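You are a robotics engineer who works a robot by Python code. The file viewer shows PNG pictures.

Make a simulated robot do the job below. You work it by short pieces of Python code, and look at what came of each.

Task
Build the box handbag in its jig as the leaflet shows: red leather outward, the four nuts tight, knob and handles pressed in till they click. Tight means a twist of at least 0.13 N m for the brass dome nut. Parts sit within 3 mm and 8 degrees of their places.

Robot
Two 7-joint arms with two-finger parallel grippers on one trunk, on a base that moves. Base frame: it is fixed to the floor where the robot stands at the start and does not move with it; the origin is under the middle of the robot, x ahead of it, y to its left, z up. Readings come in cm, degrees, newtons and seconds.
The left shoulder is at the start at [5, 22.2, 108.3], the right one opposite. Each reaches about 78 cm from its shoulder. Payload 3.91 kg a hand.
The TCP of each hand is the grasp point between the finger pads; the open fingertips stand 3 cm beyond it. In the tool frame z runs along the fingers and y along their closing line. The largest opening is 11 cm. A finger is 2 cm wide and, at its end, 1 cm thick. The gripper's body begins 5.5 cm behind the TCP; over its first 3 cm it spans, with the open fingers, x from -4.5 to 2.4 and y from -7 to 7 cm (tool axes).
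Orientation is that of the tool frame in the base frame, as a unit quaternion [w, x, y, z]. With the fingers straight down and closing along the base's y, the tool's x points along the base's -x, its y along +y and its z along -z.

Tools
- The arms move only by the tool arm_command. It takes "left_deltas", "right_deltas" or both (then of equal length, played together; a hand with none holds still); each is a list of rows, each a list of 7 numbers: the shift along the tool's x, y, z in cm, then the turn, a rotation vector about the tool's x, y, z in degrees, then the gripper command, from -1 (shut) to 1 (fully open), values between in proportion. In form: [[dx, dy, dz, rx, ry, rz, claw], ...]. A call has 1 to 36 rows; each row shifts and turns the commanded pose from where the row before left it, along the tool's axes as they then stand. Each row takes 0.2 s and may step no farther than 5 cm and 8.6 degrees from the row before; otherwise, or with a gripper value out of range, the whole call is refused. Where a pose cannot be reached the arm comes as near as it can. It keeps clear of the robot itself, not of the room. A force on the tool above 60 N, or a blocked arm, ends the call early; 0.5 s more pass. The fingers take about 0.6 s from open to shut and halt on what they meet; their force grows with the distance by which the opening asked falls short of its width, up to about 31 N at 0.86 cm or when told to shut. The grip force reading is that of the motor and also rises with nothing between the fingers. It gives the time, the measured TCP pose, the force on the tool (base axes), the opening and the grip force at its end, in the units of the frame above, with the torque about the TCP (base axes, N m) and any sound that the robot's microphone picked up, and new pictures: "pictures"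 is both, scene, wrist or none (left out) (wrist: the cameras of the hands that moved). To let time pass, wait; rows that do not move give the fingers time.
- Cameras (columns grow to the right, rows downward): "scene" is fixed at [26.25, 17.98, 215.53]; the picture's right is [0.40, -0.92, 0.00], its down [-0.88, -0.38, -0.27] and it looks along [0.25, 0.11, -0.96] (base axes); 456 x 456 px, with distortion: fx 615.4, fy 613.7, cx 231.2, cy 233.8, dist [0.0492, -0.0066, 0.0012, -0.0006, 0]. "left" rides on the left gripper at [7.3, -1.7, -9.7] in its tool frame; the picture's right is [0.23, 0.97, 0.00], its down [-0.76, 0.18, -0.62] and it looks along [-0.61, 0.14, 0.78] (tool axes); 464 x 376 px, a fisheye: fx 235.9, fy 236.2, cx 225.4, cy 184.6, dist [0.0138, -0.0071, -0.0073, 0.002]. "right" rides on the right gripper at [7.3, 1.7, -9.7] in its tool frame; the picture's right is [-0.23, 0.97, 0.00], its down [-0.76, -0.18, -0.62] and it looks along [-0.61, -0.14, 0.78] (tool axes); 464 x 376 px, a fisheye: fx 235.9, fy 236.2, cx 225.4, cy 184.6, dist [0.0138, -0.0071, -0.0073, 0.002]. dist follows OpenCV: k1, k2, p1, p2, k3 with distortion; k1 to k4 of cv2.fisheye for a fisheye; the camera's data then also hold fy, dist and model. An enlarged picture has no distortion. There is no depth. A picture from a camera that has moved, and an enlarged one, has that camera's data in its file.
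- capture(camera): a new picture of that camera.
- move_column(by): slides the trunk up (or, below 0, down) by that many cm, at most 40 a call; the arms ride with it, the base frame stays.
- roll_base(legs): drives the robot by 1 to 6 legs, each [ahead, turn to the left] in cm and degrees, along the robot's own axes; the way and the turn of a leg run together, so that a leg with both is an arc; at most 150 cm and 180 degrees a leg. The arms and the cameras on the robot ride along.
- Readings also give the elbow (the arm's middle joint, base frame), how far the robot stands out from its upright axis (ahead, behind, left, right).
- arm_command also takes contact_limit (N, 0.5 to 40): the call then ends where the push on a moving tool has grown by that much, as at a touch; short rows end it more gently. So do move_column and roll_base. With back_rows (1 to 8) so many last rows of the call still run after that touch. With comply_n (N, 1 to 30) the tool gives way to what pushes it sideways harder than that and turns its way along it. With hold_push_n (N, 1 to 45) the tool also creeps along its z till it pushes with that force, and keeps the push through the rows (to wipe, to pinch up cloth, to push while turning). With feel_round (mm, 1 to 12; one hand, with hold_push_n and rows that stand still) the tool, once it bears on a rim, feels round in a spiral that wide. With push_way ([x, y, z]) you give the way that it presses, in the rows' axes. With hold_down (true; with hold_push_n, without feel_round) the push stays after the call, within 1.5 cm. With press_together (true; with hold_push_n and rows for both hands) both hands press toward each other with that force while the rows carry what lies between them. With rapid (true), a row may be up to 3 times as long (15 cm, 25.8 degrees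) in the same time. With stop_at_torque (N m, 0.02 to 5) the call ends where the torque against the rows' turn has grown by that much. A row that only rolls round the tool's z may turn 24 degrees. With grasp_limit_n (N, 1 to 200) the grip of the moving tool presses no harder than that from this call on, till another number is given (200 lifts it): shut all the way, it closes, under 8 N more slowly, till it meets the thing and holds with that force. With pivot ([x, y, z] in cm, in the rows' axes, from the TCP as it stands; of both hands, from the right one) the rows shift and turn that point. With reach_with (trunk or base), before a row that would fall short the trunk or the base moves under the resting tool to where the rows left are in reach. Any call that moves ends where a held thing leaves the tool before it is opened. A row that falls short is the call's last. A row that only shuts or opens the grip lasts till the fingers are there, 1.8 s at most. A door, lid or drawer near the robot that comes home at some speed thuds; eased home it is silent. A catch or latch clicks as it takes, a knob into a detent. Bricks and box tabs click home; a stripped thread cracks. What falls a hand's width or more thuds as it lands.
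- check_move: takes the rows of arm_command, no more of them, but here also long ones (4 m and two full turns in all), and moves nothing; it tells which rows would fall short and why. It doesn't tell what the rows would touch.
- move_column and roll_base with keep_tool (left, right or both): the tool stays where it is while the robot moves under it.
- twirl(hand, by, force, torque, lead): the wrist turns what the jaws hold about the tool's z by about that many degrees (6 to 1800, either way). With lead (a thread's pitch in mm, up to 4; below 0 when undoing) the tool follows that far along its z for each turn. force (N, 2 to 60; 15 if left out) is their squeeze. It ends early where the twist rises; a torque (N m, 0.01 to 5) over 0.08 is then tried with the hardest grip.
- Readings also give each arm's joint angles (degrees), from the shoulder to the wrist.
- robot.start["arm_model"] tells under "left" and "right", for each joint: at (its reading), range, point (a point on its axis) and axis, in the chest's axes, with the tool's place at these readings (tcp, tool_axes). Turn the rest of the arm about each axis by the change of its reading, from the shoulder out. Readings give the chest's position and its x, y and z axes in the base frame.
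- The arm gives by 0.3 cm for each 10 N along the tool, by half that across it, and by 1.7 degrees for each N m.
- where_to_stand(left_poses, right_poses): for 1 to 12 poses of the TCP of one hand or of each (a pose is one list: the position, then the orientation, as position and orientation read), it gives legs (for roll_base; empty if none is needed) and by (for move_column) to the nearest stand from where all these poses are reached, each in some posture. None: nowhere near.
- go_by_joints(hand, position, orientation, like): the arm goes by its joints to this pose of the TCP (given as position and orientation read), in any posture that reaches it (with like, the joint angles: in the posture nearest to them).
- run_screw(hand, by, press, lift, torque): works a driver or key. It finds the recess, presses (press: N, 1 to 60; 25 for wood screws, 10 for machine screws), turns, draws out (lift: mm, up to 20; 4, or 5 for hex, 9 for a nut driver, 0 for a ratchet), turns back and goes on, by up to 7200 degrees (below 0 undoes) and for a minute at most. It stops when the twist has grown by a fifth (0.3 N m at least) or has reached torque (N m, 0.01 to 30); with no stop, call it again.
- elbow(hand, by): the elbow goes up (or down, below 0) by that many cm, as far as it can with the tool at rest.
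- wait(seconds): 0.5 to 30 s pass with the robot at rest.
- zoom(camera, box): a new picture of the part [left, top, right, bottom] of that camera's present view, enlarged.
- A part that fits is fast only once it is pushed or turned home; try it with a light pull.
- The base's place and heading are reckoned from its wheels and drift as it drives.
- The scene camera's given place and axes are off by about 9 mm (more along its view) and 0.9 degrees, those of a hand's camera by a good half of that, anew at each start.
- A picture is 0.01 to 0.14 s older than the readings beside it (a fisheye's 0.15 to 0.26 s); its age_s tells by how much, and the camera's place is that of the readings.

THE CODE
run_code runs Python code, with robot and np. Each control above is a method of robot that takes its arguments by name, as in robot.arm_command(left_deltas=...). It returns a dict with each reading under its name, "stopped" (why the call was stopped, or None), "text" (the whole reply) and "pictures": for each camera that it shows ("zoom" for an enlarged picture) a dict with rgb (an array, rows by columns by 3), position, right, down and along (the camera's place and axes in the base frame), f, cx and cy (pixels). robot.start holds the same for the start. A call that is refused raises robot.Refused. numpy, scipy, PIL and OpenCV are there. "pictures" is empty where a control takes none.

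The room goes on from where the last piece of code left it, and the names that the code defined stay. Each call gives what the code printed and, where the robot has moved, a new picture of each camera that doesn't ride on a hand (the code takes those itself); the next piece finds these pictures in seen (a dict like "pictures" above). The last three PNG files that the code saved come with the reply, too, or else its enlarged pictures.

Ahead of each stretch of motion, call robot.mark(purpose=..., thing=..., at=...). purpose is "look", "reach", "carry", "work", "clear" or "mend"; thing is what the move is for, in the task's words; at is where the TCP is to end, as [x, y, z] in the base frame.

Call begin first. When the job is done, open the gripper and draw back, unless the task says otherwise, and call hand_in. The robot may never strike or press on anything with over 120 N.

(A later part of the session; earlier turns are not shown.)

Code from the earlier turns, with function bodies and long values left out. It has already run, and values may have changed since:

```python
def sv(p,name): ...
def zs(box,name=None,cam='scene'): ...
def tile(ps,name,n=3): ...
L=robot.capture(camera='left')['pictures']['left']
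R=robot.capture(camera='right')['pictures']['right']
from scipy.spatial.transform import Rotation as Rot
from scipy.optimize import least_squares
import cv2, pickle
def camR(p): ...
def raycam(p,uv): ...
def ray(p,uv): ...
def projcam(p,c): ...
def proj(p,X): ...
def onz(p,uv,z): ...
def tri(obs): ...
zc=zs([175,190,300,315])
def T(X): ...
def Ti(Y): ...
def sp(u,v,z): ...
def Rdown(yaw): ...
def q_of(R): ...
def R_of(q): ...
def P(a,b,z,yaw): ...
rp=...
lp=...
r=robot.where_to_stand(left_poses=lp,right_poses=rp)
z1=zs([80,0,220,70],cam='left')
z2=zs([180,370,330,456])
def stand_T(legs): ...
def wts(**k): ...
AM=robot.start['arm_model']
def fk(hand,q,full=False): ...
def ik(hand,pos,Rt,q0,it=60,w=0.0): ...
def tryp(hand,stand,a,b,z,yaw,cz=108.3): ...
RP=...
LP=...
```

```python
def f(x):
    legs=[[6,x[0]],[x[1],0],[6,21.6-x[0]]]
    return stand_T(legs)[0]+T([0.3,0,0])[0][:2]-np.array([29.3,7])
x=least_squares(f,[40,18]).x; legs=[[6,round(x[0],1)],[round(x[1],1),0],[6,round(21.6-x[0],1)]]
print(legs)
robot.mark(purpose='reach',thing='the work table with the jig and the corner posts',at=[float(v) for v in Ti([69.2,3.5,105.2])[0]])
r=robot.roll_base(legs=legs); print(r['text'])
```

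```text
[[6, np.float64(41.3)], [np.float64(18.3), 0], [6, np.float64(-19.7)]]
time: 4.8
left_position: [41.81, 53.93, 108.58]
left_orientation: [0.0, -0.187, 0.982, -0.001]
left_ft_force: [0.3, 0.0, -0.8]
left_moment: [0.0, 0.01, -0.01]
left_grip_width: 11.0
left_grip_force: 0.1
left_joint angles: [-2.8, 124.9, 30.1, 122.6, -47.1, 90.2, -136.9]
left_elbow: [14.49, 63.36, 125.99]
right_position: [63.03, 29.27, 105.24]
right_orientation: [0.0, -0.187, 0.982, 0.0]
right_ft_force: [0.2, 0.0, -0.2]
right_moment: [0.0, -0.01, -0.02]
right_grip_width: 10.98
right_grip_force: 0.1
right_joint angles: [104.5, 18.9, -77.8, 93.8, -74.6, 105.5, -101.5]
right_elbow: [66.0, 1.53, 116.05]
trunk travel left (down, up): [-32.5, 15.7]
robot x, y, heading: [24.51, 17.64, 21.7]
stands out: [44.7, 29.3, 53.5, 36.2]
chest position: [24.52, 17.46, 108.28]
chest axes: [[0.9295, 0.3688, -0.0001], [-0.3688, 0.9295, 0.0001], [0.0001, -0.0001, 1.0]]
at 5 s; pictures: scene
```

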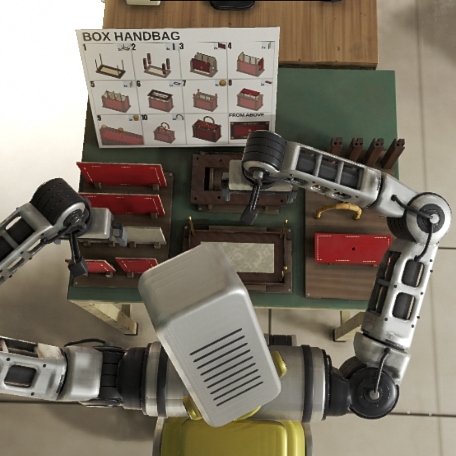

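```python
last=r
rl=robot.capture(camera='left'); rr=robot.capture(camera='right')
print(rl['text'])
L1=rl['pictures']['left']; R1=rr['pictures']['right']
for p,h in ((L1,'left'),(R1,'right')):
    Rt=R_of(last[h+'_orientation']); print(Rt.inv().apply(p['position']-np.array(last[h+'_position'])), Rt.inv().apply(camR(p).T))
    pf,Rf=fk(h,last[h+'_joint angles']); Rc=np.array(last['chest axes']).T
    print(T(Rc@pf+last['chest position']),T(last[h+'_position']))
tile([cv2.resize(L1['rgb'],None,fx=2,fy=2),cv2.resize(R1['rgb'],None,fx=2,fy=2)],'a.png',1)
```

```text
taken
[ 7.139 -1.694 -9.574] [[ 0.228  0.974 -0.003]
 [-0.761  0.176 -0.624]
 [-0.607  0.145  0.781]]
[[ 58.804  34.669 108.46 ]] [[ 58.727  34.752 108.58 ]]
[ 7.18   1.558 -9.61 ] [[-0.227  0.974 -0.001]
 [-0.762 -0.178 -0.623]
 [-0.606 -0.14   0.783]]
[[ 69.381   3.897 105.11 ]] [[ 69.379   4.012 105.24 ]]
at 5 s; pictures: a.png
```

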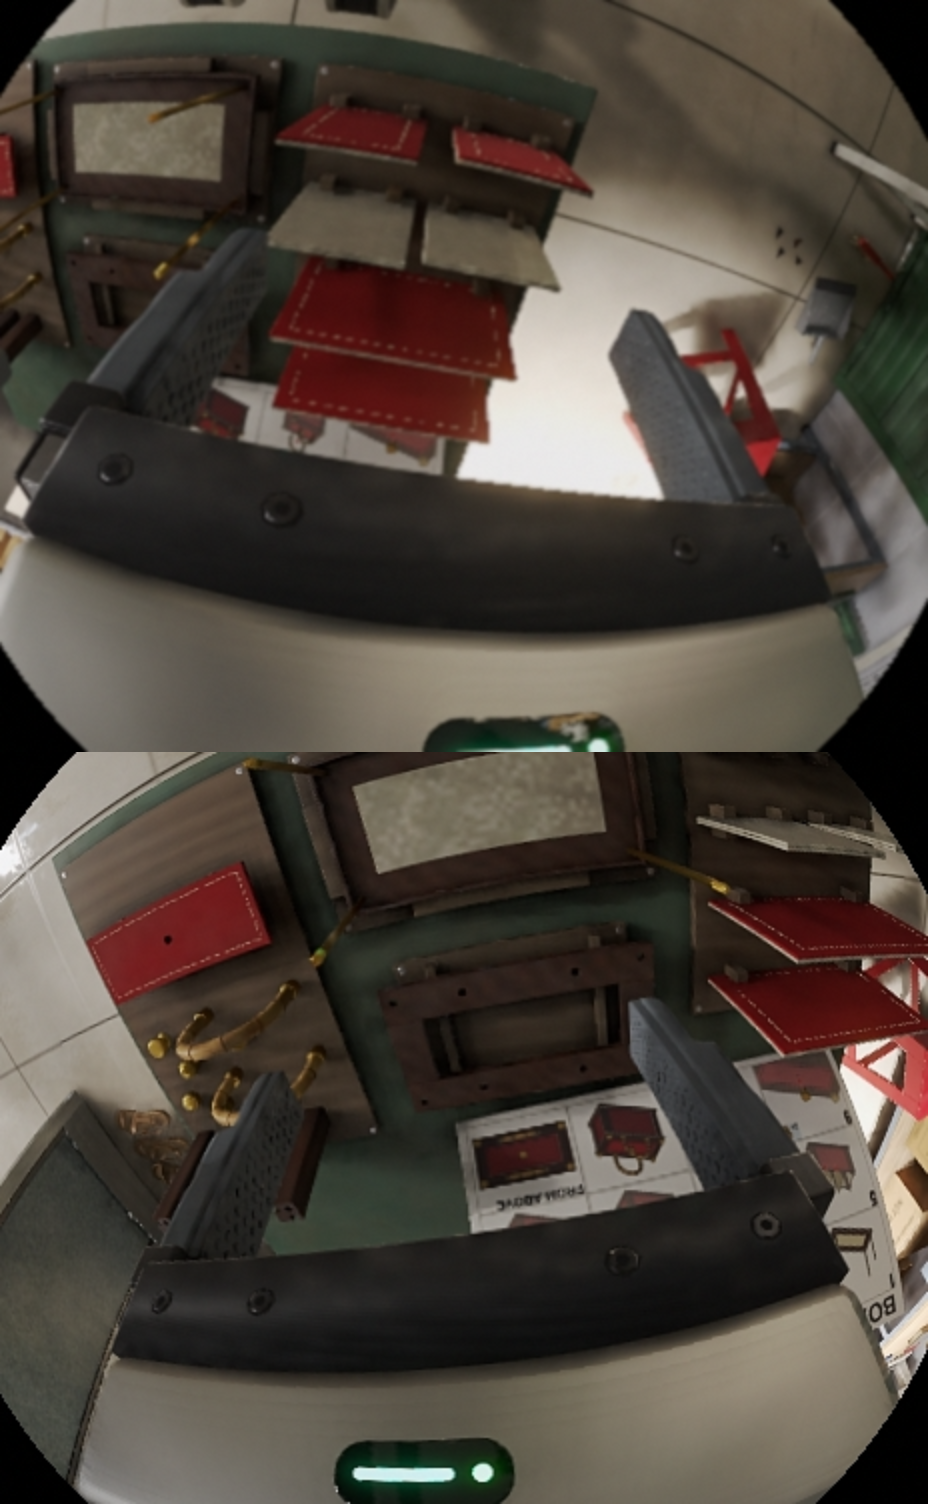

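```python
import time
print(np.linalg.norm(L['position']-R['position']),np.linalg.norm(L1['position']-R1['position']))
print(repr(L1['position']),L1['right'].tolist())
t=time.time(); a=zs([0,0,80,80],cam='left'); print(time.time()-t)
b=zs([90,0,170,80],cam='left'); c=zs([160,0,240,80],cam='right'); d=zs([130,60,210,140],cam='right')
for p in (a,b,c,d): print(p['f'],p['cx'],p['cy'],p['position'])
tile([a,b,c,d],'a.png',2)
```

```text
29.711629036456415 29.667239507578053
array([ 35.79,  49.75, 118.16]) [-0.5702, 0.8215, 0.0015]
1.3327229022979736
290.9 623.6 623.6 [ 35.79  49.75 118.16]
675.4 608.3 789.7 [ 35.79  49.75 118.16]
847.1 352.3 865.1 [ 55.78  28.08 114.85]
1086.0 525.3 671.5 [ 55.78  28.08 114.85]
at 5 s; pictures: a.png
```

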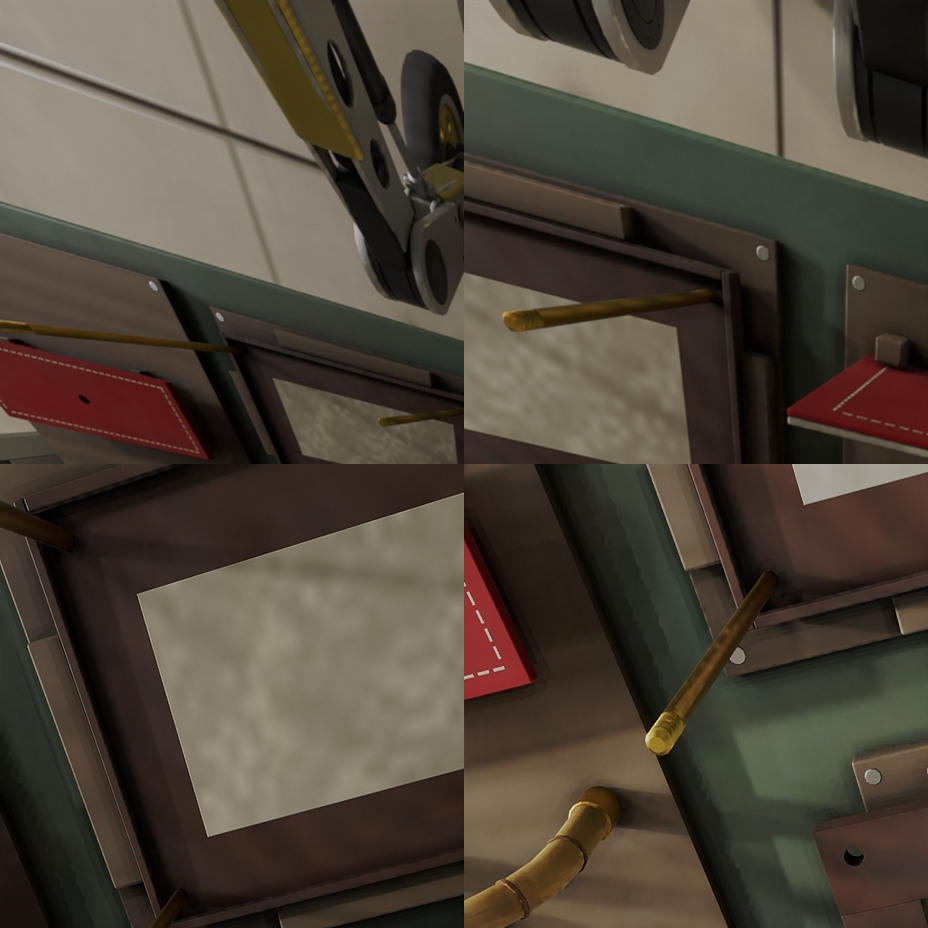

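```python
lib=r'''
import numpy as np, cv2, time
from scipy.spatial.transform import Rotation as Rot
from scipy.optimize import least_squares
from scipy import ndimage as ndi
RT=Rot.from_euler('z',-21.6,degrees=True).as_matrix()   # base -> table axes
DELTA={'left':np.zeros(6),'right':np.zeros(6),'scene':np.zeros(6)}
SHOTS=[]; OBS=[]; LM={}
class Shot:
    def __init__(s,cam,pic=None,epoch=1):
        s.cam=cam; s.epoch=epoch
        s.p=pic if pic is not None else robot.capture(camera=cam)['pictures'][cam]
        Rm=RT@camR(s.p); u,_,vt=np.linalg.svd(Rm); s.R0=u@vt; s.t0=RT@s.p['position']
        s.z=[]; s.e=np.zeros(6); s.id=len(SHOTS); SHOTS.append(s); s.reading=dict((k,v) for k,v in last.items() if k not in('pictures','text'))
    def pose(s,d=None,e=None):
        d=DELTA[s.cam] if d is None else d; e=s.e if e is None else e
        R=s.R0@Rot.from_rotvec(np.radians(d[3:])).as_matrix(); t=s.t0+s.R0@d[:3]
        return Rot.from_rotvec(np.radians(e[3:])).as_matrix()@R, t+e[:3]
    def cc(s,X): R,t=s.pose(); return (np.atleast_2d(np.array(X,float))-t)@R
    def px(s,X,p=None): return projcam(p or s.p,s.cc(X))
    def ray(s,p,uv): R,t=s.pose(); return t,raycam(p,uv)@R.T
    def onz(s,p,uv,z):
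        t,d=s.ray(p,uv); return t+d*((z-t[2])/d[:,2])[:,None]
    def onplane(s,p,uv,P0,n):
        t,d=s.ray(p,uv); n=np.array(n,float); return t+d*(((np.array(P0)-t)@n)/(d@n))[:,None]
    def sees(s,X):
        c=s.cc(X)[0]
        if c[2]<0.25*np.linalg.norm(c): return False
        u,v=s.px(X)[0]; H,W=s.p['rgb'].shape[:2]
        return 4<u<W-4 and 4<v<H-4
    def zoom(s,X,half=38,margin=70,reuse=True):
        if reuse:
            for p in s.z:
                u,v=s.px(X,p)[0]; n=p['rgb'].shape[0]
                if p['half']<=half+1 and margin<u<n-margin and margin<v<n-margin: return p
        u,v=s.px(X)[0]; H,W=s.p['rgb'].shape[:2]
        u=np.clip(u,half,W-half); v=np.clip(v,half,H-half)
        p=robot.zoom(camera=s.cam,box=[int(round(u-half)),int(round(v-half)),int(round(u+half)),int(round(v+half))])['pictures']['zoom']
        assert np.linalg.norm(p['position']-s.p['position'])<0.25, 'camera has moved'
        p['half']=half; s.z.append(p); return p
    def warp(s,p,O,ex,ey,half,res):
        hx,hy=(half,half) if np.isscalar(half) else half
        gx=np.arange(-hx,hx+res/2,res); gy=np.arange(-hy,hy+res/2,res); xx,yy=np.meshgrid(gx,gy)
        X=np.array(O,float)+xx.reshape(-1,1)*np.array(ex,float)+yy.reshape(-1,1)*np.array(ey,float)
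        uv=s.px(X,p).astype(np.float32).reshape(len(gy),len(gx),2)
        return cv2.remap(p['rgb'],uv[...,0],uv[...,1],cv2.INTER_LINEAR)
    def top(s,p,O,half,res): return s.warp(p,O,(0,-1,0),(-1,0,0),half,res)
def addobs(s,name,X,w=1.0):
    c=s.cc(X)[0]; OBS[:]=[o for o in OBS if not(o[0]==s.id and o[1]==name)]; OBS.append((s.id,name,c/np.linalg.norm(c),w))
def addpx(s,name,p,uv,w=1.0):
    OBS[:]=[o for o in OBS if not(o[0]==s.id and o[1]==name)]; OBS.append((s.id,name,raycam(p,uv)[0],w))
def blob(s,name,half=1.3,res=0.015):
    X=LM[name]['X']; kind=LM[name]['kind']; p=s.zoom(X); im=s.top(p,X,half,res); n=im.shape[0]; c=half/res
    g=cv2.GaussianBlur(im.astype(np.float32),(0,0),1.2)
    out=None; vis=im.copy()
    if kind in('screw','hole'):
        v=g.min(2) if kind=='screw' else -g.max(2)
        r=LM[name]['r']/res
        yy,xx=np.mgrid[-int(1.6*r):int(1.6*r)+1,-int(1.6*r):int(1.6*r)+1]; rr=np.hypot(xx,yy)
        k=(rr<r)/np.sum(rr<r)-((rr>r*1.1)&(rr<1.5*r))/np.sum((rr>r*1.1)&(rr<1.5*r))
        sc=cv2.filter2D(v,-1,k.astype(np.float32)); valid=ndi.minimum_filter((im.sum(2)>0).astype(np.uint8),int(2.6*r)) if kind=='screw' else 1
        sc=sc*valid; y,x=np.unravel_index(np.argmax(sc),sc.shape)
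        Y,Xx=np.mgrid[:n,:n]; d=np.hypot(Xx-x,Y-y); vi=np.median(v[d<0.7*r]); vo=np.median(v[(d>1.2*r)&(d<1.5*r)]) if ((d>1.2*r)&(d<1.5*r)).any() else vi
        m=(v>(vi+vo)/2)&(d<1.4*r); lab,_=ndi.label(m); m=ndi.binary_fill_holes(lab==lab[y,x]) if lab[y,x]>0 else m&False
        if m.sum()>20:
            cy,cx=ndi.center_of_mass(m); req=np.sqrt(m.sum()/np.pi); circ=(m&(np.hypot(Xx-cx,Y-cy)<req)).sum()/m.sum()
            ok=circ>0.9 and 0.8<req/r<1.22 and vi-vo>10
            cv2.circle(vis,(int(cx*16),int(cy*16)),int(req*16),(0,255,0) if ok else (255,0,0),1,cv2.LINE_AA,4)
            cv2.putText(vis,'%.2f %.2f'%(req*res,circ),(2,n-4),0,0.4,(255,255,0))
            if ok: out=(cx,cy)
    elif kind=='corner':
        v=g[...,1]; lo,hi=np.percentile(v,[10,95]); m=(v>(lo+hi)/2).astype(np.uint8)
        sx,sy=LM[name]['dir']
        lab,nl=ndi.label(m)
        if nl and hi-lo>20:
            m=lab==(1+np.argmax(ndi.sum(m,lab,range(1,nl+1)))); Y,Xx=np.nonzero(m); i=np.argmin(sx*Xx+sy*Y); x,y=Xx[i],Y[i]
            e=m&~ndi.binary_erosion(m,border_value=1); Y,Xx=np.nonzero(e)
            A=(abs(Y-y)<7)&((Xx-x)*sx>8)&((Xx-x)*sx<60); B=(abs(Xx-x)<7)&((Y-y)*sy>8)&((Y-y)*sy<60)
            if A.sum()>25 and B.sum()>25:
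                pa=np.polyfit(Xx[A],Y[A]-0.5*sy,1); pb=np.polyfit(Y[B],Xx[B]-0.5*sx,1); cx=x
                for _ in range(5): cy=np.polyval(pa,cx); cx=np.polyval(pb,cy)
                ok=abs(pa[0])<0.08 and abs(pb[0])<0.08 and np.std(np.polyval(pa,Xx[A])-Y[A])<0.9 and np.std(np.polyval(pb,Y[B])-Xx[B])<0.9
                cv2.circle(vis,(int(cx*16),int(cy*16)),80,(0,255,0) if ok else (255,0,0),1,cv2.LINE_AA,4)
                if ok: out=(cx,cy)
    cv2.putText(vis,'%d %s'%(s.id,name),(2,12),0,0.45,(255,255,0))
    if out is not None:
        Xm=np.array(X)+np.array([-(out[1]-c)*res,-(out[0]-c)*res,0]); addobs(s,name,Xm)
        return Xm,vis
    return None,vis
def survey(s,names=None,half=1.3,fn='m.png',maxd=60,quiet=False):
    vs=[]
    for nme in (names or list(LM)):
        if LM[nme]['kind'] not in('screw','hole','corner') or LM[nme].get('gone'): continue
        X=LM[nme]['X']
        if not s.sees(X): continue
        if s.cam!='scene' and (s.px(X)[0][1]>262 or np.linalg.norm(s.cc(X))>maxd): continue
        Xm,vis=blob(s,nme,half); vs.append(vis)
        if not quiet: print(s.id,nme,None if Xm is None else (Xm-X)[:2],end='; ')
    if not quiet: print()
    if vs and fn: tile(vs,fn,6)
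    return vs
'''
exec(lib)
def lm(n,u,v,z,kind,**k): LM[n]=dict(X=sp(u,v,z),kind=kind,**k)
def lmz(n,p,uv,z,kind,**k): LM[n]=dict(X=T(onz(p,[uv],z))[0],kind=kind,**k)
for n,uv in dict(jNL=(29,354),jNR=(415,365),jFL=(40,136),jFR=(417,148),fNL=(92,69),fNR=(370,76)).items(): lmz(n,zc,uv,77.8,'screw',r=0.3)
for n,uv,d in (('lFL',(93,189),(1,1)),('lFR',(361,196),(-1,1)),('lNR',(359,303),(-1,-1)),('lNL',(89,295),(1,-1))): lmz(n,zc,uv,79,'corner',dir=d)
for n,uv in dict(hNL=(75,32),hN1=(161,28),hN2=(302,32),hNR=(389,39)).items(): lmz(n,zc,uv,81,'hole',r=0.3)
for n,(u,v) in dict(hFL=(433,347),hF1=(485,353),hF2=(569,355),hFR=(621,353)).items(): lm(n,u,v,81,'hole',r=0.3)
for n,(u,v) in dict(tNL=(677,650),tNR=(874,654),tFL=(678,332),rNL=(168,626),rNR=(363,630),rFR=(377,383)).items(): lm(n,u,v,77.8,'screw',r=0.3)
lm('lidh',778,547,81,'hole',r=0.35)
for n in LM: print(n,LM[n]['X'])
s0=Shot('scene'); sL=Shot('left',L1); sR=Shot('right',R1)
survey(s0,fn='a.png'); survey(sL,fn='b.png',half=2); survey(sR,fn='c.png',half=2);
```

```text
jNL [56.93  18.792 77.8  ]
jNR [56.945 -5.266 77.8  ]
jFL [71.099 18.807 77.8  ]
jFR [71.012 -5.336 77.8  ]
fNL [75.705 15.673 77.8  ]
fNR [75.76  -2.285 77.8  ]
lFL [67.368 15.191 79.   ]
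lFR [67.411 -1.712 79.   ]
lNR [60.523 -1.661 79.   ]
lNL [60.536 15.146 79.   ]
hNL [77.098 16.656 81.   ]
hN1 [77.527 11.215 81.   ]
hN2 [77.523  2.27  81.   ]
hNR [77.218 -3.247 81.   ]
hFL [87.309 16.799 81.   ]
hF1 [86.786 11.22  81.   ]
hF2 [86.821  2.25  81.   ]
hFR [87.212 -3.294 81.   ]
tNL [55.829 -9.51  77.8  ]
tNR [ 56.055 -29.614  77.8  ]
tFL [91.21 -9.77 77.8 ]
rNL [56.83  42.872 77.8  ]
rNR [56.962 22.832 77.8  ]
rFR [84.25  22.919 77.8  ]
lidh [ 66.255 -19.497  81.   ]
0 jNL None; 0 jNR [-0.016 -0.052]; 0 jFL [-0.017  0.018]; 0 jFR [ 0.024 -0.007]; 0 fNL [0.051 0.001]; 0 fNR [-0.022  0.024]; 0 lFL None; 0 lFR [0.002 0.028]; 0 lNR [ 0.043 -0.001]; 0 lNL None; 0 hNL [0.048 0.032]; 0 hN1 [ 0.017 -0.005]; 0 hN2 None; 0 hNR [-0.05   0.028]; 0 hFL [-0.158 -0.117]; 0 hF1 [-0.035 -0.01 ]; 0 hF2 [ 0.024 -1.106]; 0 hFR None; 0 tNL [ 0.226 -0.119]; 0 tNR None; 0 tFL None; 0 rNL [0.318 0.183]; 0 rNR None; 0 rFR [-0.078  0.215]; 0 lidh [-0.015  0.075]; 
1 jNL None; 1 jNR None; 1 jFL [-1.653  0.246]; 1 jFR [-1.5   -0.683]; 1 fNL None; 1 fNR [-1.477 -0.679]; 1 lFL None; 1 lFR None; 1 lNR [-1.839 -0.61 ]; 1 lNL [-1.877  0.134]; 1 hNL None; 1 hN1 None; 1 hN2 [-1.722  0.625]; 1 hNR [-1.776  0.577]; 1 hFL None; 1 hF1 None; 1 hF2 None; 1 tNL [-1.801 -1.252]; 1 rNL [-1.773  1.132]; 1 rNR None; 1 rFR None; 
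2 jNR [-1.54   0.787]; 2 jFL [-1.186  1.235]; 2 jFR None; 2 fNL [-1.063  1.202]; 2 fNR [-1.215  0.838]; 2 lFL [-1.172  1.204]; 2 lFR None; 2 lNR [-1.398  0.868]; 2 lNL [-1.293  1.274]; 2 hNL [-1.114  0.817]; 2 hN1 [-1.168  0.855]; 2 hN2 [-1.183  0.953]; 2 hNR None; 2 hFL [0.531 0.582]; 2 hF1 [-1.367  0.793]; 2 hF2 [-1.43   0.909]; 2 hFR [-1.407  1.024]; 2 tNL [-1.419  0.541]; 2 tNR [-1.799  0.093]; 2 tFL [-0.904  0.646]; 2 rFR [-1.034  1.513]; 2 lidh [-1.252  0.982];
at 5 s; pictures: a.png, b.png, c.png
```

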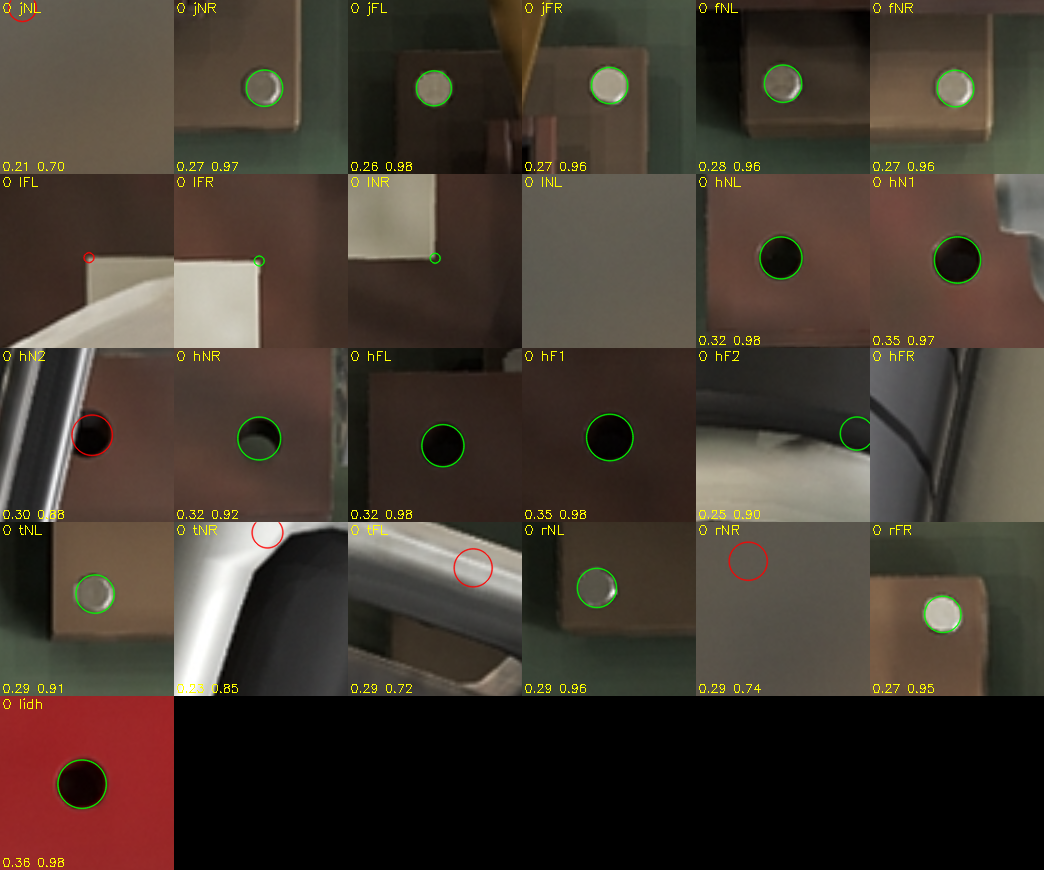

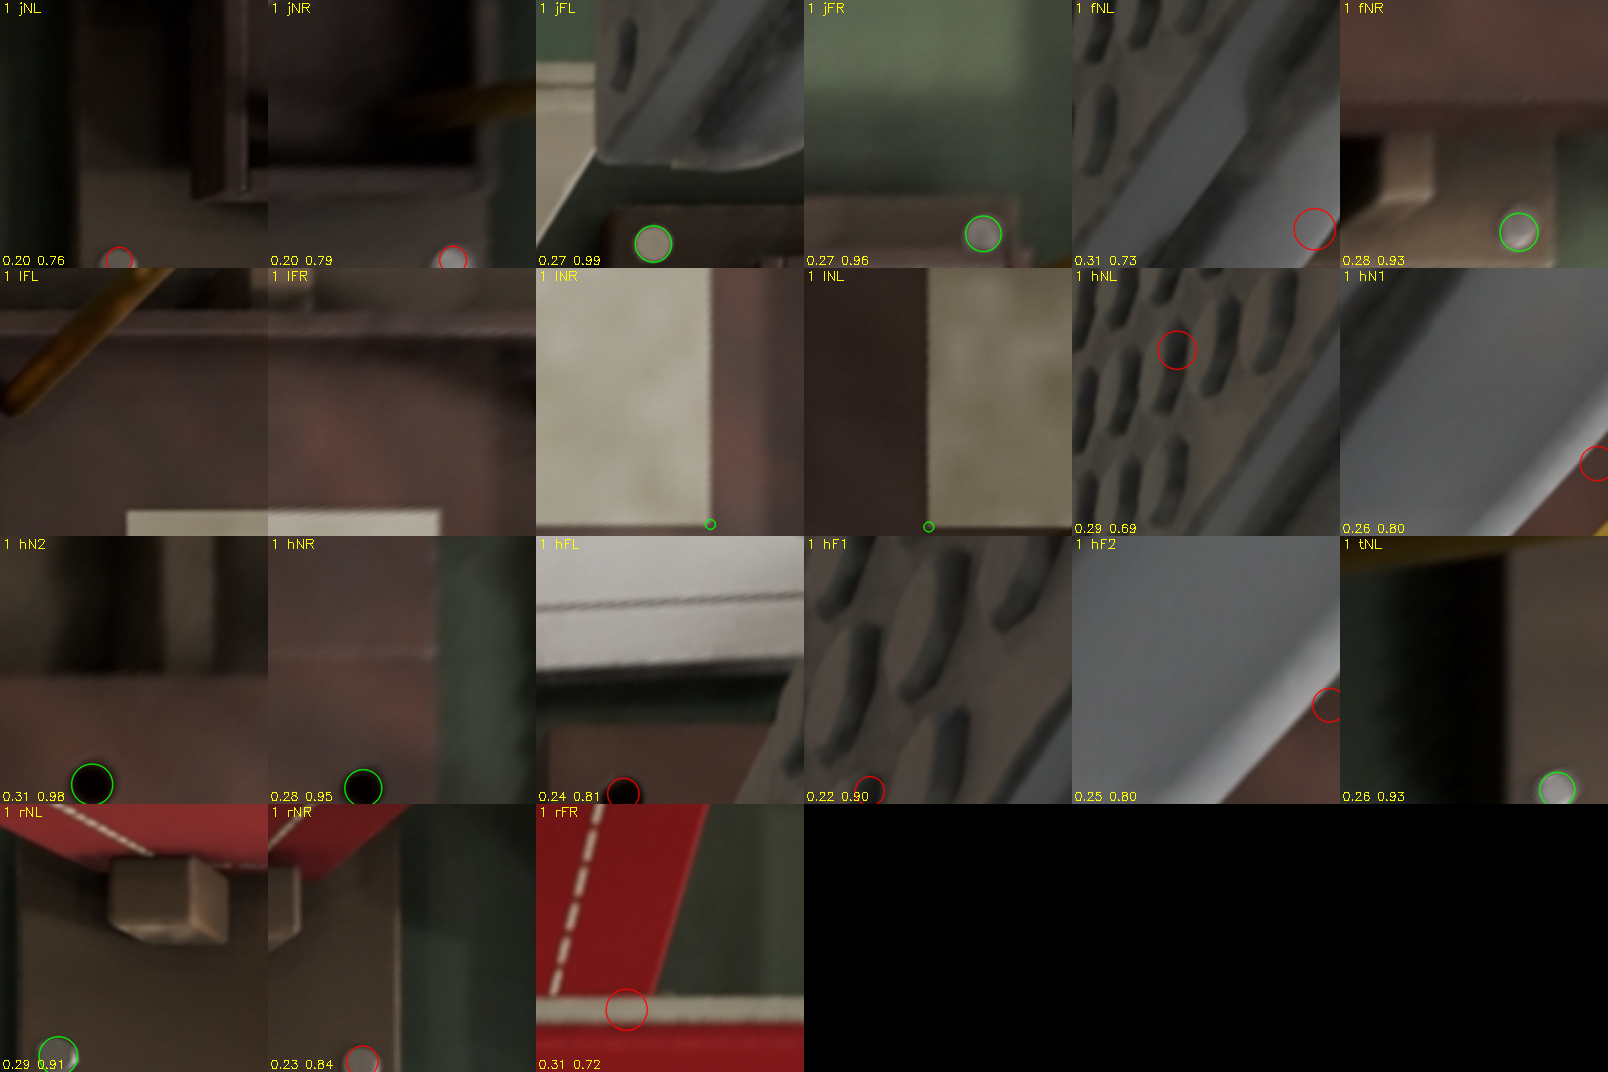

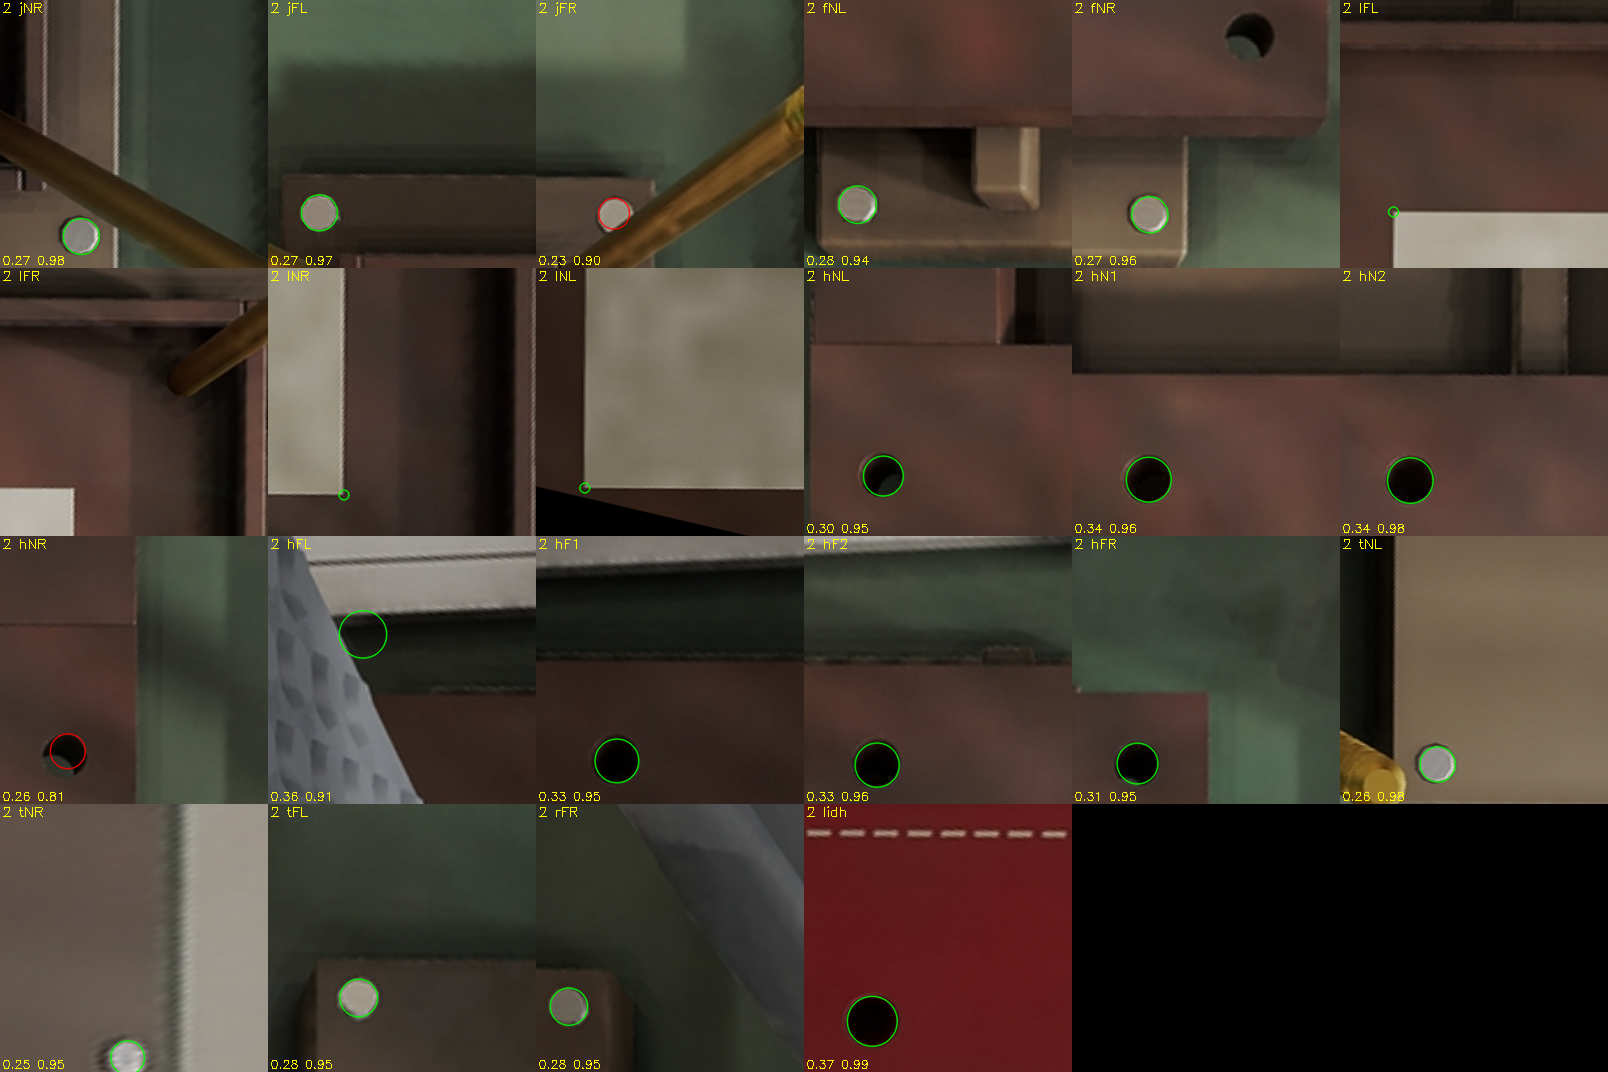

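```python
lib2=r'''
from scipy.sparse import lil_matrix
GROUPS={'j':['jNL','jNR','jFL','jFR'],'l':['lFL','lFR','lNR','lNL'],'h':['hNL','hN1','hN2','hNR','hFL','hF1','hF2','hFR'],'t':['tNL','tNR','tFL'],'r':['rNL','rNR','rFR'],'f':['fNL','fNR']}
SIG_E=np.array([0.04,0.04,0.04,0.05,0.05,0.05])
def dropobs(sid,name): OBS[:]=[o for o in OBS if not(o[0]==sid and o[1]==name)]
def ba(verbose=True,thr=0.003):
    names=sorted(set(o[1] for o in OBS)); sh=sorted(set(o[0] for o in OBS)); cams=['left','right','scene']
    ni={n:i for i,n in enumerate(names)}; si={n:i for i,n in enumerate(sh)}
    x0=np.r_[np.concatenate([DELTA[c] for c in cams]),np.concatenate([SHOTS[i].e for i in sh]),np.concatenate([LM[n]['X'] for n in names])]
    X0=np.array([LM[n]['X'] for n in names]); oS=np.array([si[o[0]] for o in OBS]); oN=np.array([ni[o[1]] for o in OBS]); oD=np.array([o[2] for o in OBS])
    oW=np.array([o[3]/(0.0002 if SHOTS[o[0]].cam=='scene' else 0.0007) for o in OBS])
    e1=np.cross(oD,[0,1,0]); e1/=np.linalg.norm(e1,axis=1)[:,None]; e2=np.cross(oD,e1)
    R0=np.array([SHOTS[i].R0 for i in sh]); t0=np.array([SHOTS[i].t0 for i in sh]); ci=np.array([cams.index(SHOTS[i].cam) for i in sh])
    sE=np.array([SIG_E*(0.01 if SHOTS[i].cam=='scene' else getattr(SHOTS[i],'loose',1)) for i in sh])
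    sD=np.array([[.3,.3,.3,.3,.3,.3]]*2+[[1,1,1.5,.7,.7,.7]])
    G=[[ni[n] for n in g if n in ni] for g in GROUPS.values()]; G=[g for g in G if len(g)>1]
    def parts(x):
        D=x[:18].reshape(3,6); E=x[18:18+6*len(sh)].reshape(-1,6); X=x[18+6*len(sh):].reshape(-1,3)
        R=Rot.from_rotvec(np.radians(E[:,3:])).as_matrix()@R0@Rot.from_rotvec(np.radians(D[ci,3:])).as_matrix()
        t=t0+np.einsum('nij,nj->ni',R0,D[ci,:3])+E[:,:3]
        c=np.einsum('nji,nj->ni',R[oS],X[oN]-t[oS]); c/=np.linalg.norm(c,axis=1)[:,None]
        return D,E,X,np.c_[(c*e1).sum(1),(c*e2).sum(1)]
    def f(x):
        D,E,X,r=parts(x); r=r*oW[:,None]; n=np.linalg.norm(r,axis=1)+1e-9; r=r*(np.sqrt(4*np.log1p(n*n/4))/n)[:,None]
        return np.r_[r.ravel(),(D/sD).ravel(),(E/sE).ravel(),((X-X0)/5).ravel(),np.concatenate([(X[g,2]-X[g,2].mean())/0.01 for g in G]),extra_prior(D,X,ni)]
    sol=least_squares(f,x0,method='lm',x_scale=1.0); D,E,X,r=parts(sol.x)
    for i,c in enumerate(cams): DELTA[c]=D[i].copy()
    for i,k in enumerate(sh): SHOTS[k].e=E[i].copy()
    for i,n in enumerate(names): LM[n]['X']=X[i].copy()
    global COV; COV=np.linalg.inv(sol.jac.T@sol.jac); sd=np.sqrt(np.diag(COV))
    for i,n in enumerate(names): LM[n]['sd']=sd[18+6*len(sh)+3*i:][:3]
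    n=np.linalg.norm(r,axis=1); bad=[(o[0],o[1],round(1000*v,1)) for o,v,w in zip(OBS,n,oW) if v*w>4]
    if verbose:
        for i,c in enumerate(cams): print(c,DELTA[c],'sd',sd[6*i:6*i+6])
        print('median mrad',1000*np.median(n),'bad',bad)
    return bad
def extra_prior(D,X,ni): return np.zeros(0)
'''
exec(lib2)
dropobs(0,'hF2'); dropobs(2,'hFL')
for n in LM: LM[n]['X']=LM[n]['X']+np.array([-1.4,0.6,0])
DELTA['scene'][:3]=s0.R0.T@np.array([-1.4,0.6,0])
for n in LM:
    if LM[n]['kind']=='screw': LM[n]['r']=0.275
    if n[0]=='h': LM[n]['r']=0.32 if n[2] in 'LR' else 0.35
bad=ba()
for s in (sL,sR): survey(s,half=0.9,fn=None)
bad=ba()
for n in LM: print(n,LM[n]['X'],LM[n].get('sd'))
print(sL.e,sR.e)
```

```text
left [-0.014  0.143  0.456 -0.188  0.208  0.222] sd [0.256 0.225 0.218 0.222 0.183 0.187]
right [-0.204 -0.131 -0.345  0.026  0.284 -0.078] sd [0.239 0.228 0.22  0.219 0.2   0.194]
scene [-0.185  0.086 -0.965 -0.524 -0.337  0.028] sd [0.705 0.67  1.014 0.284 0.292 0.199]
median mrad 0.07493525965307368 bad []
1 jNL [-0.181  0.054]; 1 jNR [-0.001 -0.007]; 1 jFL [0.005 0.012]; 1 jFR [ 0.035 -0.023]; 1 fNL None; 1 fNR [-0.05  -0.002]; 1 lFL [0.007 0.008]; 1 lFR [ 0.022 -0.023]; 1 lNR [-0.011 -0.03 ]; 1 lNL [-0.018  0.012]; 1 hNL None; 1 hN1 None; 1 hN2 [-0.003 -0.008]; 1 hNR [-0.012 -0.008]; 1 hFL [0.007 0.029]; 1 hF1 None; 1 hF2 None; 1 tNL [-0.01  0.01]; 1 rNL [-0.016  0.002]; 1 rNR [-0.085  0.382]; 1 rFR None; 
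2 jFL [ 0.004 -0.003]; 2 jFR None; 2 fNL [0.001 0.011]; 2 fNR [0.026 0.02 ]; 2 lFL [ 0.007 -0.012]; 2 lFR [-0.007  0.008]; 2 lNR [-0.     0.008]; 2 hNL [-0.004 -0.004]; 2 hN1 [-0.004  0.004]; 2 hN2 [0.003 0.004]; 2 hNR None; 2 hFL None; 2 hF1 [-0.011 -0.009]; 2 hF2 [0.003 0.001]; 2 hFR [-0.001 -0.004]; 2 tNL [-0.005 -0.007]; 2 tNR [-0.016 -0.   ]; 2 tFL [-0.001 -0.   ]; 2 rFR [-0.005 -0.005]; 2 lidh [ 0.003 -0.001]; 
left [-0.035  0.159  0.451 -0.188  0.241  0.237] sd [0.255 0.221 0.215 0.169 0.175 0.181]
right [-0.167 -0.126 -0.377  0.048  0.307 -0.055] sd [0.238 0.225 0.219 0.213 0.194 0.192]
scene [-0.224  0.307 -0.807 -0.436 -0.347  0.019] sd [0.688 0.608 1.007 0.259 0.283 0.198]
median mrad 0.08625087235767953 bad []
jNL [55.272 19.804 78.837] [0.234 0.224 0.424]
jNR [55.241 -4.232 78.837] [0.248 0.316 0.424]
jFL [69.321 19.824 78.836] [0.266 0.229 0.424]
jFR [69.27  -4.237 78.837] [0.279 0.321 0.424]
fNL [73.886 16.673 79.054] [0.289 0.234 0.433]
fNR [73.852 -1.144 79.054] [0.298 0.302 0.433]
lFL [65.705 16.216 80.036] [0.249 0.226 0.411]
lFR [65.669 -0.61  80.037] [0.258 0.292 0.411]
lNR [58.862 -0.605 80.037] [0.243 0.29  0.411]
lNL [58.885 16.22  80.036] [0.234 0.225 0.41 ]
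hNL [75.797 17.775 80.701] [0.296 0.234 0.414]
hN1 [76.191 12.274 80.701] [0.3   0.241 0.414]
hN2 [76.193  3.286 80.701] [0.304 0.275 0.414]
hNR [75.801 -2.228 80.701] [0.306 0.309 0.414]
hFL [85.824 17.784 80.701] [0.368 0.245 0.414]
hF1 [85.408 12.27  80.701] [0.367 0.252 0.414]
hF2 [85.384  3.265 80.701] [0.377 0.285 0.414]
hFR [85.809 -2.245 80.701] [0.387 0.32  0.414]
tNL [54.336 -8.51  79.066] [0.253 0.346 0.424]
tNR [ 54.266 -28.393  79.066] [0.288 0.54  0.425]
tFL [89.162 -8.526 79.066] [0.44  0.374 0.425]
rNL [55.416 43.947 79.003] [0.247 0.335 0.453]
rNR [55.382 24.098 79.003] [0.233 0.233 0.453]
rFR [82.247 24.097 79.003] [0.347 0.25  0.452]
lidh [ 64.728 -18.416  81.192] [0.275 0.424 0.412]
[ 0.007  0.001 -0.005  0.01  -0.003 -0.001] [-0.006 -0.002  0.004  0.006 -0.     0.007]
at 5 s; pictures: 105_zoom.png, 106_zoom.png
```

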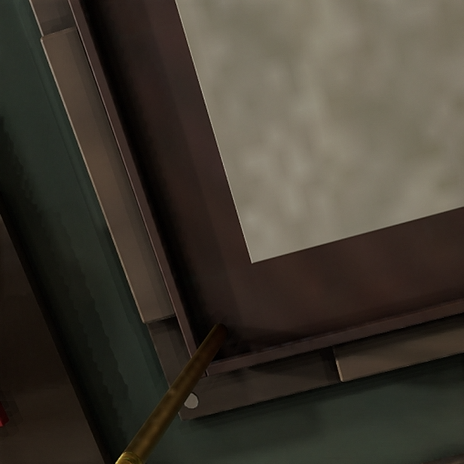

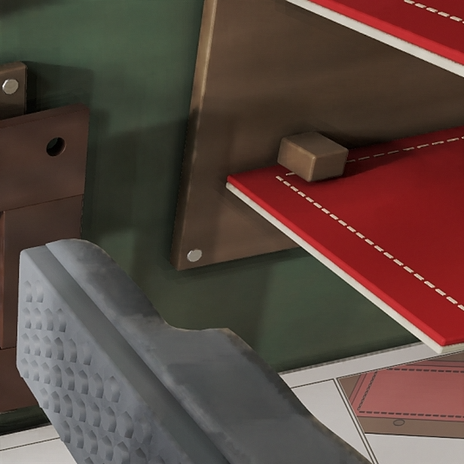

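```python
def draw(s,p,lines,col=(0,255,0),im=None,pts=()):
    im=p['rgb'].copy() if im is None else im
    for ln in lines:
        ln=np.array(ln,float)
        if (s.cc(ln)[:,2]<0.5).any(): continue
        uv=s.px(ln,p)
        if abs(uv).max()>1e4: continue
        cv2.polylines(im,[np.round(uv*16).astype(np.int32)],False,col,1,cv2.LINE_AA,4)
    for X in pts:
        u,v=s.px(X,p)[0]; cv2.drawMarker(im,(int(round(u)),int(round(v))),col,cv2.MARKER_CROSS,9,1)
    return im
def circ(C,r,n=24): t=np.linspace(0,2*np.pi,n+1); return np.array(C)+np.c_[r*np.cos(t),r*np.sin(t),0*t]
def jig():
    C=np.mean([LM[n]['X'] for n in GROUPS['l']],0)
    e=(LM['lFL']['X']+LM['lNL']['X']-LM['lFR']['X']-LM['lNR']['X']); yaw=np.degrees(np.arctan2(-e[0],e[1]))
    return C,yaw
def Rz(d): return Rot.from_euler('z',d,degrees=True).as_matrix()
def J(x,y,z=0): C,yaw=jig(); return C+Rz(yaw)@np.array([x,y,z],float)
RODS={'NL':(-5,10),'NR':(-5,-10),'FL':(5,10),'FR':(5,-10)}
print(jig())
ims=[]
for s,k in ((s0,'FL'),(s0,'FR'),(s0,'NR'),(sL,'NL'),(sL,'FL'),(sR,'FR'),(sR,'FL'),(sR,'NR')):
    X=J(*RODS[k],13); p=s.zoom(X,half=38 if s is not s0 else 20,margin=120)
    ims.append(draw(s,p,[circ(J(*RODS[k],h),0.25) for h in (0,12,13)]+[[J(*RODS[k],0),J(*RODS[k],12)]]))
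tile(ims,'a.png',3)
ims=[s0.zoom([87,-16,90],half=20)['rgb'],s0.zoom([87,-25,90],half=20)['rgb'],sR.zoom([87,-14,85],half=38,reuse=False)['rgb'],sR.zoom([87,-27,85],half=38,reuse=False)['rgb']]
tile(ims,'b.png',2)
```

```text
(array([62.28 ,  7.805, 80.036]), np.float64(-0.09988253798498042))
at 5 s; pictures: a.png, b.png
```

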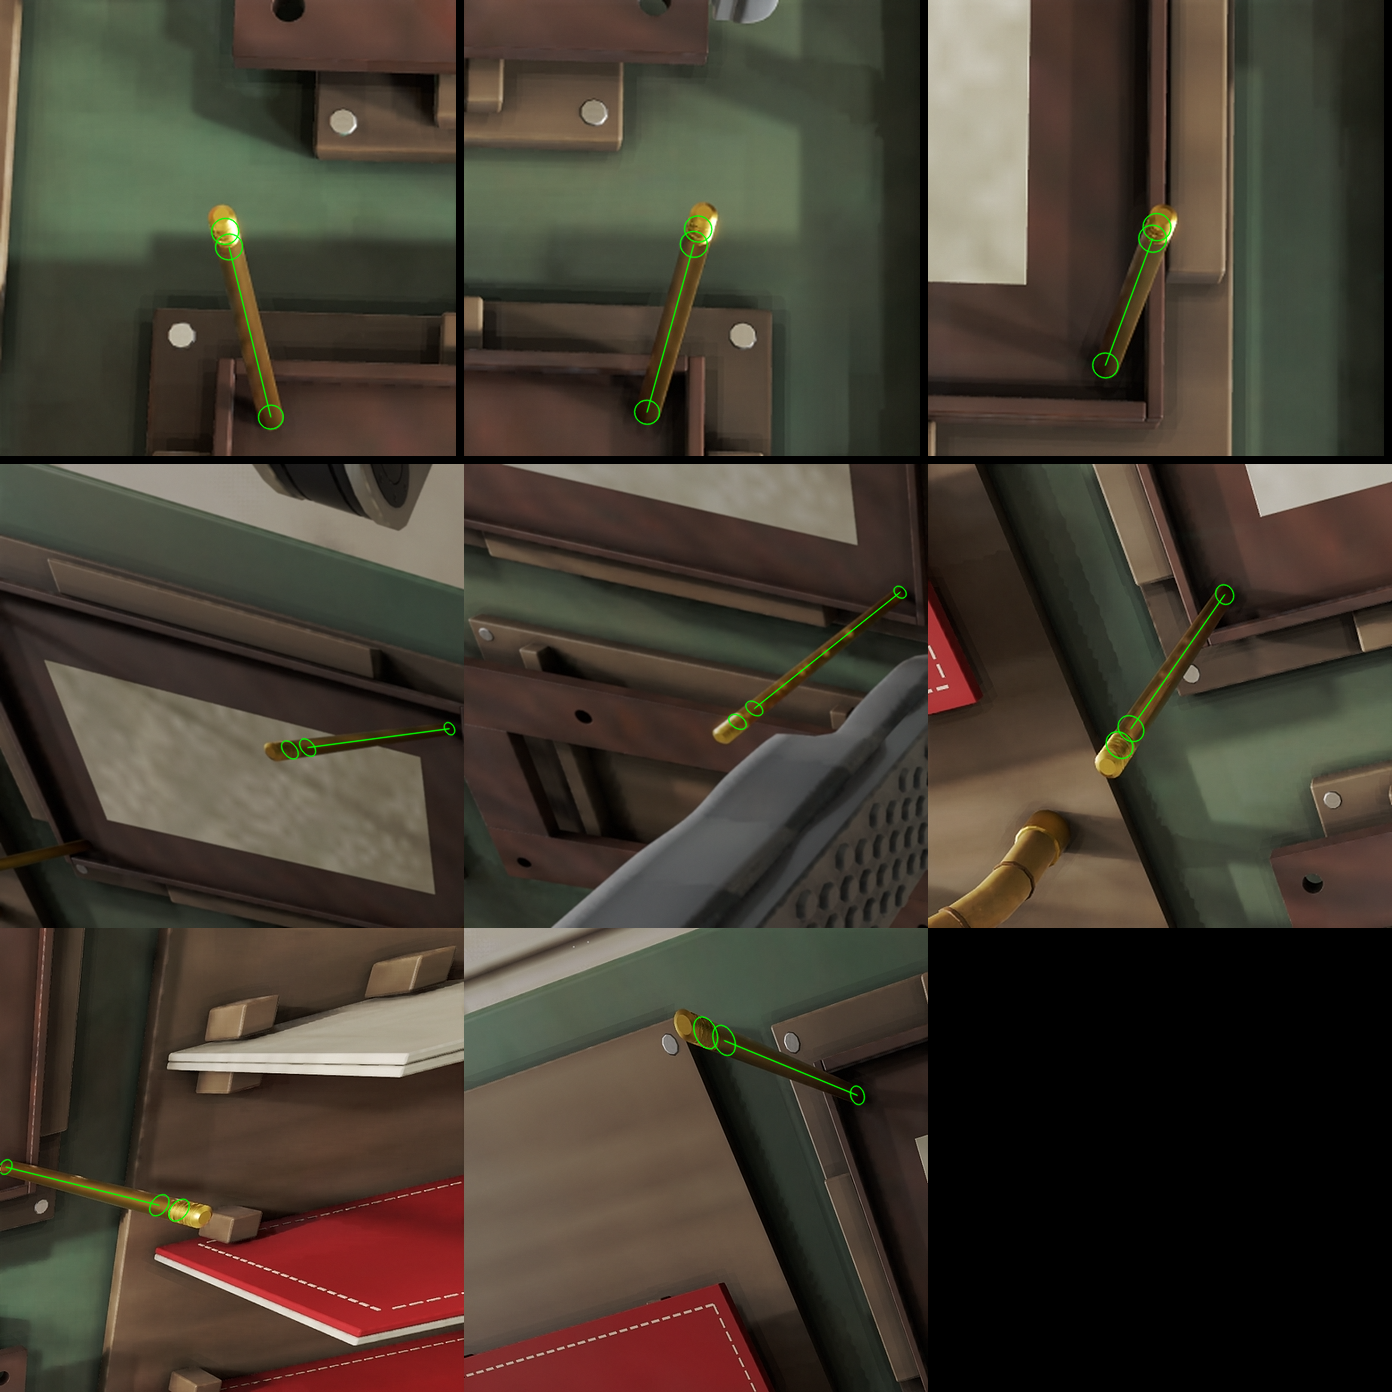

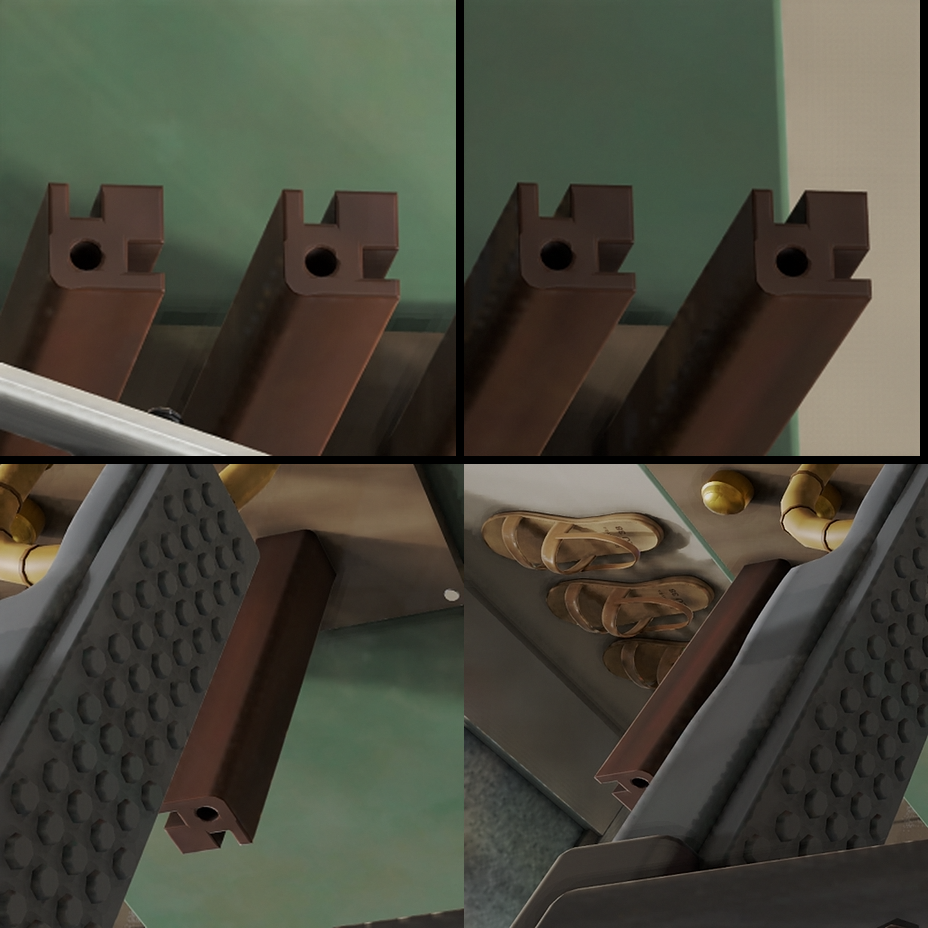

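```python
def tris(obs):
    A=np.zeros((3,3)); b=np.zeros(3); rs=[]
    for s,p,uv in obs:
        t,d=s.ray(p,uv); d=d[0]; M=np.eye(3)-np.outer(d,d); A+=M; b+=M@t; rs.append((t,d))
    X=np.linalg.solve(A,b); return X,np.array([np.linalg.norm(np.cross(X-t,d)) for t,d in rs])
pa=s0.zoom([87,-16,90],half=20); pb=s0.zoom([87,-25,90],half=20); pc,pd=sR.z[-2:]
X1,e=tris([(s0,pa,(87,255)),(sR,pc,(206,350))]); print(X1,e)
X4,e=tris([(s0,pb,(329,262)),(sR,pd,(176,317))]); print(X4,e)
zt=X1[2]
PH=[s0.onz(pa,(87,255),zt)[0],s0.onz(pa,(321,262),zt)[0],s0.onz(pb,(92,256),zt)[0],s0.onz(pb,(329,262),zt)[0]]
print(np.array(PH))
def grid(im,half,res,step=0.5):
    im=im.copy(); hx,hy=(half,half) if np.isscalar(half) else half
    ov=im.copy()
    for k in np.arange(-int(hx/step),int(hx/step)+1):
        x=int(round((k*step+hx)/res)); cv2.line(ov,(x,0),(x,im.shape[0]),(0,255,255) if k==0 else (0,255,0),1)
    for k in np.arange(-int(hy/step),int(hy/step)+1):
        y=int(round((k*step+hy)/res)); cv2.line(ov,(0,y),(im.shape[1],y),(0,255,255) if k==0 else (0,255,0),1)
    return cv2.addWeighted(im,0.7,ov,0.3,0)
def bright(im,g=0.6): return (255*(im/255.)**g).astype(np.uint8)
ims=[grid(bright(s0.top(p,X,2,0.01)),2,0.01) for p,X in zip((pa,pa,pb,pb),PH)]+[grid(bright(sR.top(pc,PH[0],2,0.01)),2,0.01)]
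tile(ims,'a.png',3)
print('post foot',sR.onplane(pc,[(335,107),(308,67)],PH[0]+[0,0.7,0],[0,1,0]))
```

```text
[ 85.765 -13.068  91.536] [0.02 0.02]
[ 85.761 -26.603  91.453] [0.001 0.001]
[[ 85.748 -13.081  91.536]
 [ 85.729 -17.57   91.536]
 [ 85.719 -22.051  91.536]
 [ 85.723 -26.581  91.536]]
post foot [[ 87.18  -12.381  78.955]
 [ 84.92  -12.381  79.445]]
at 5 s; pictures: a.png
```

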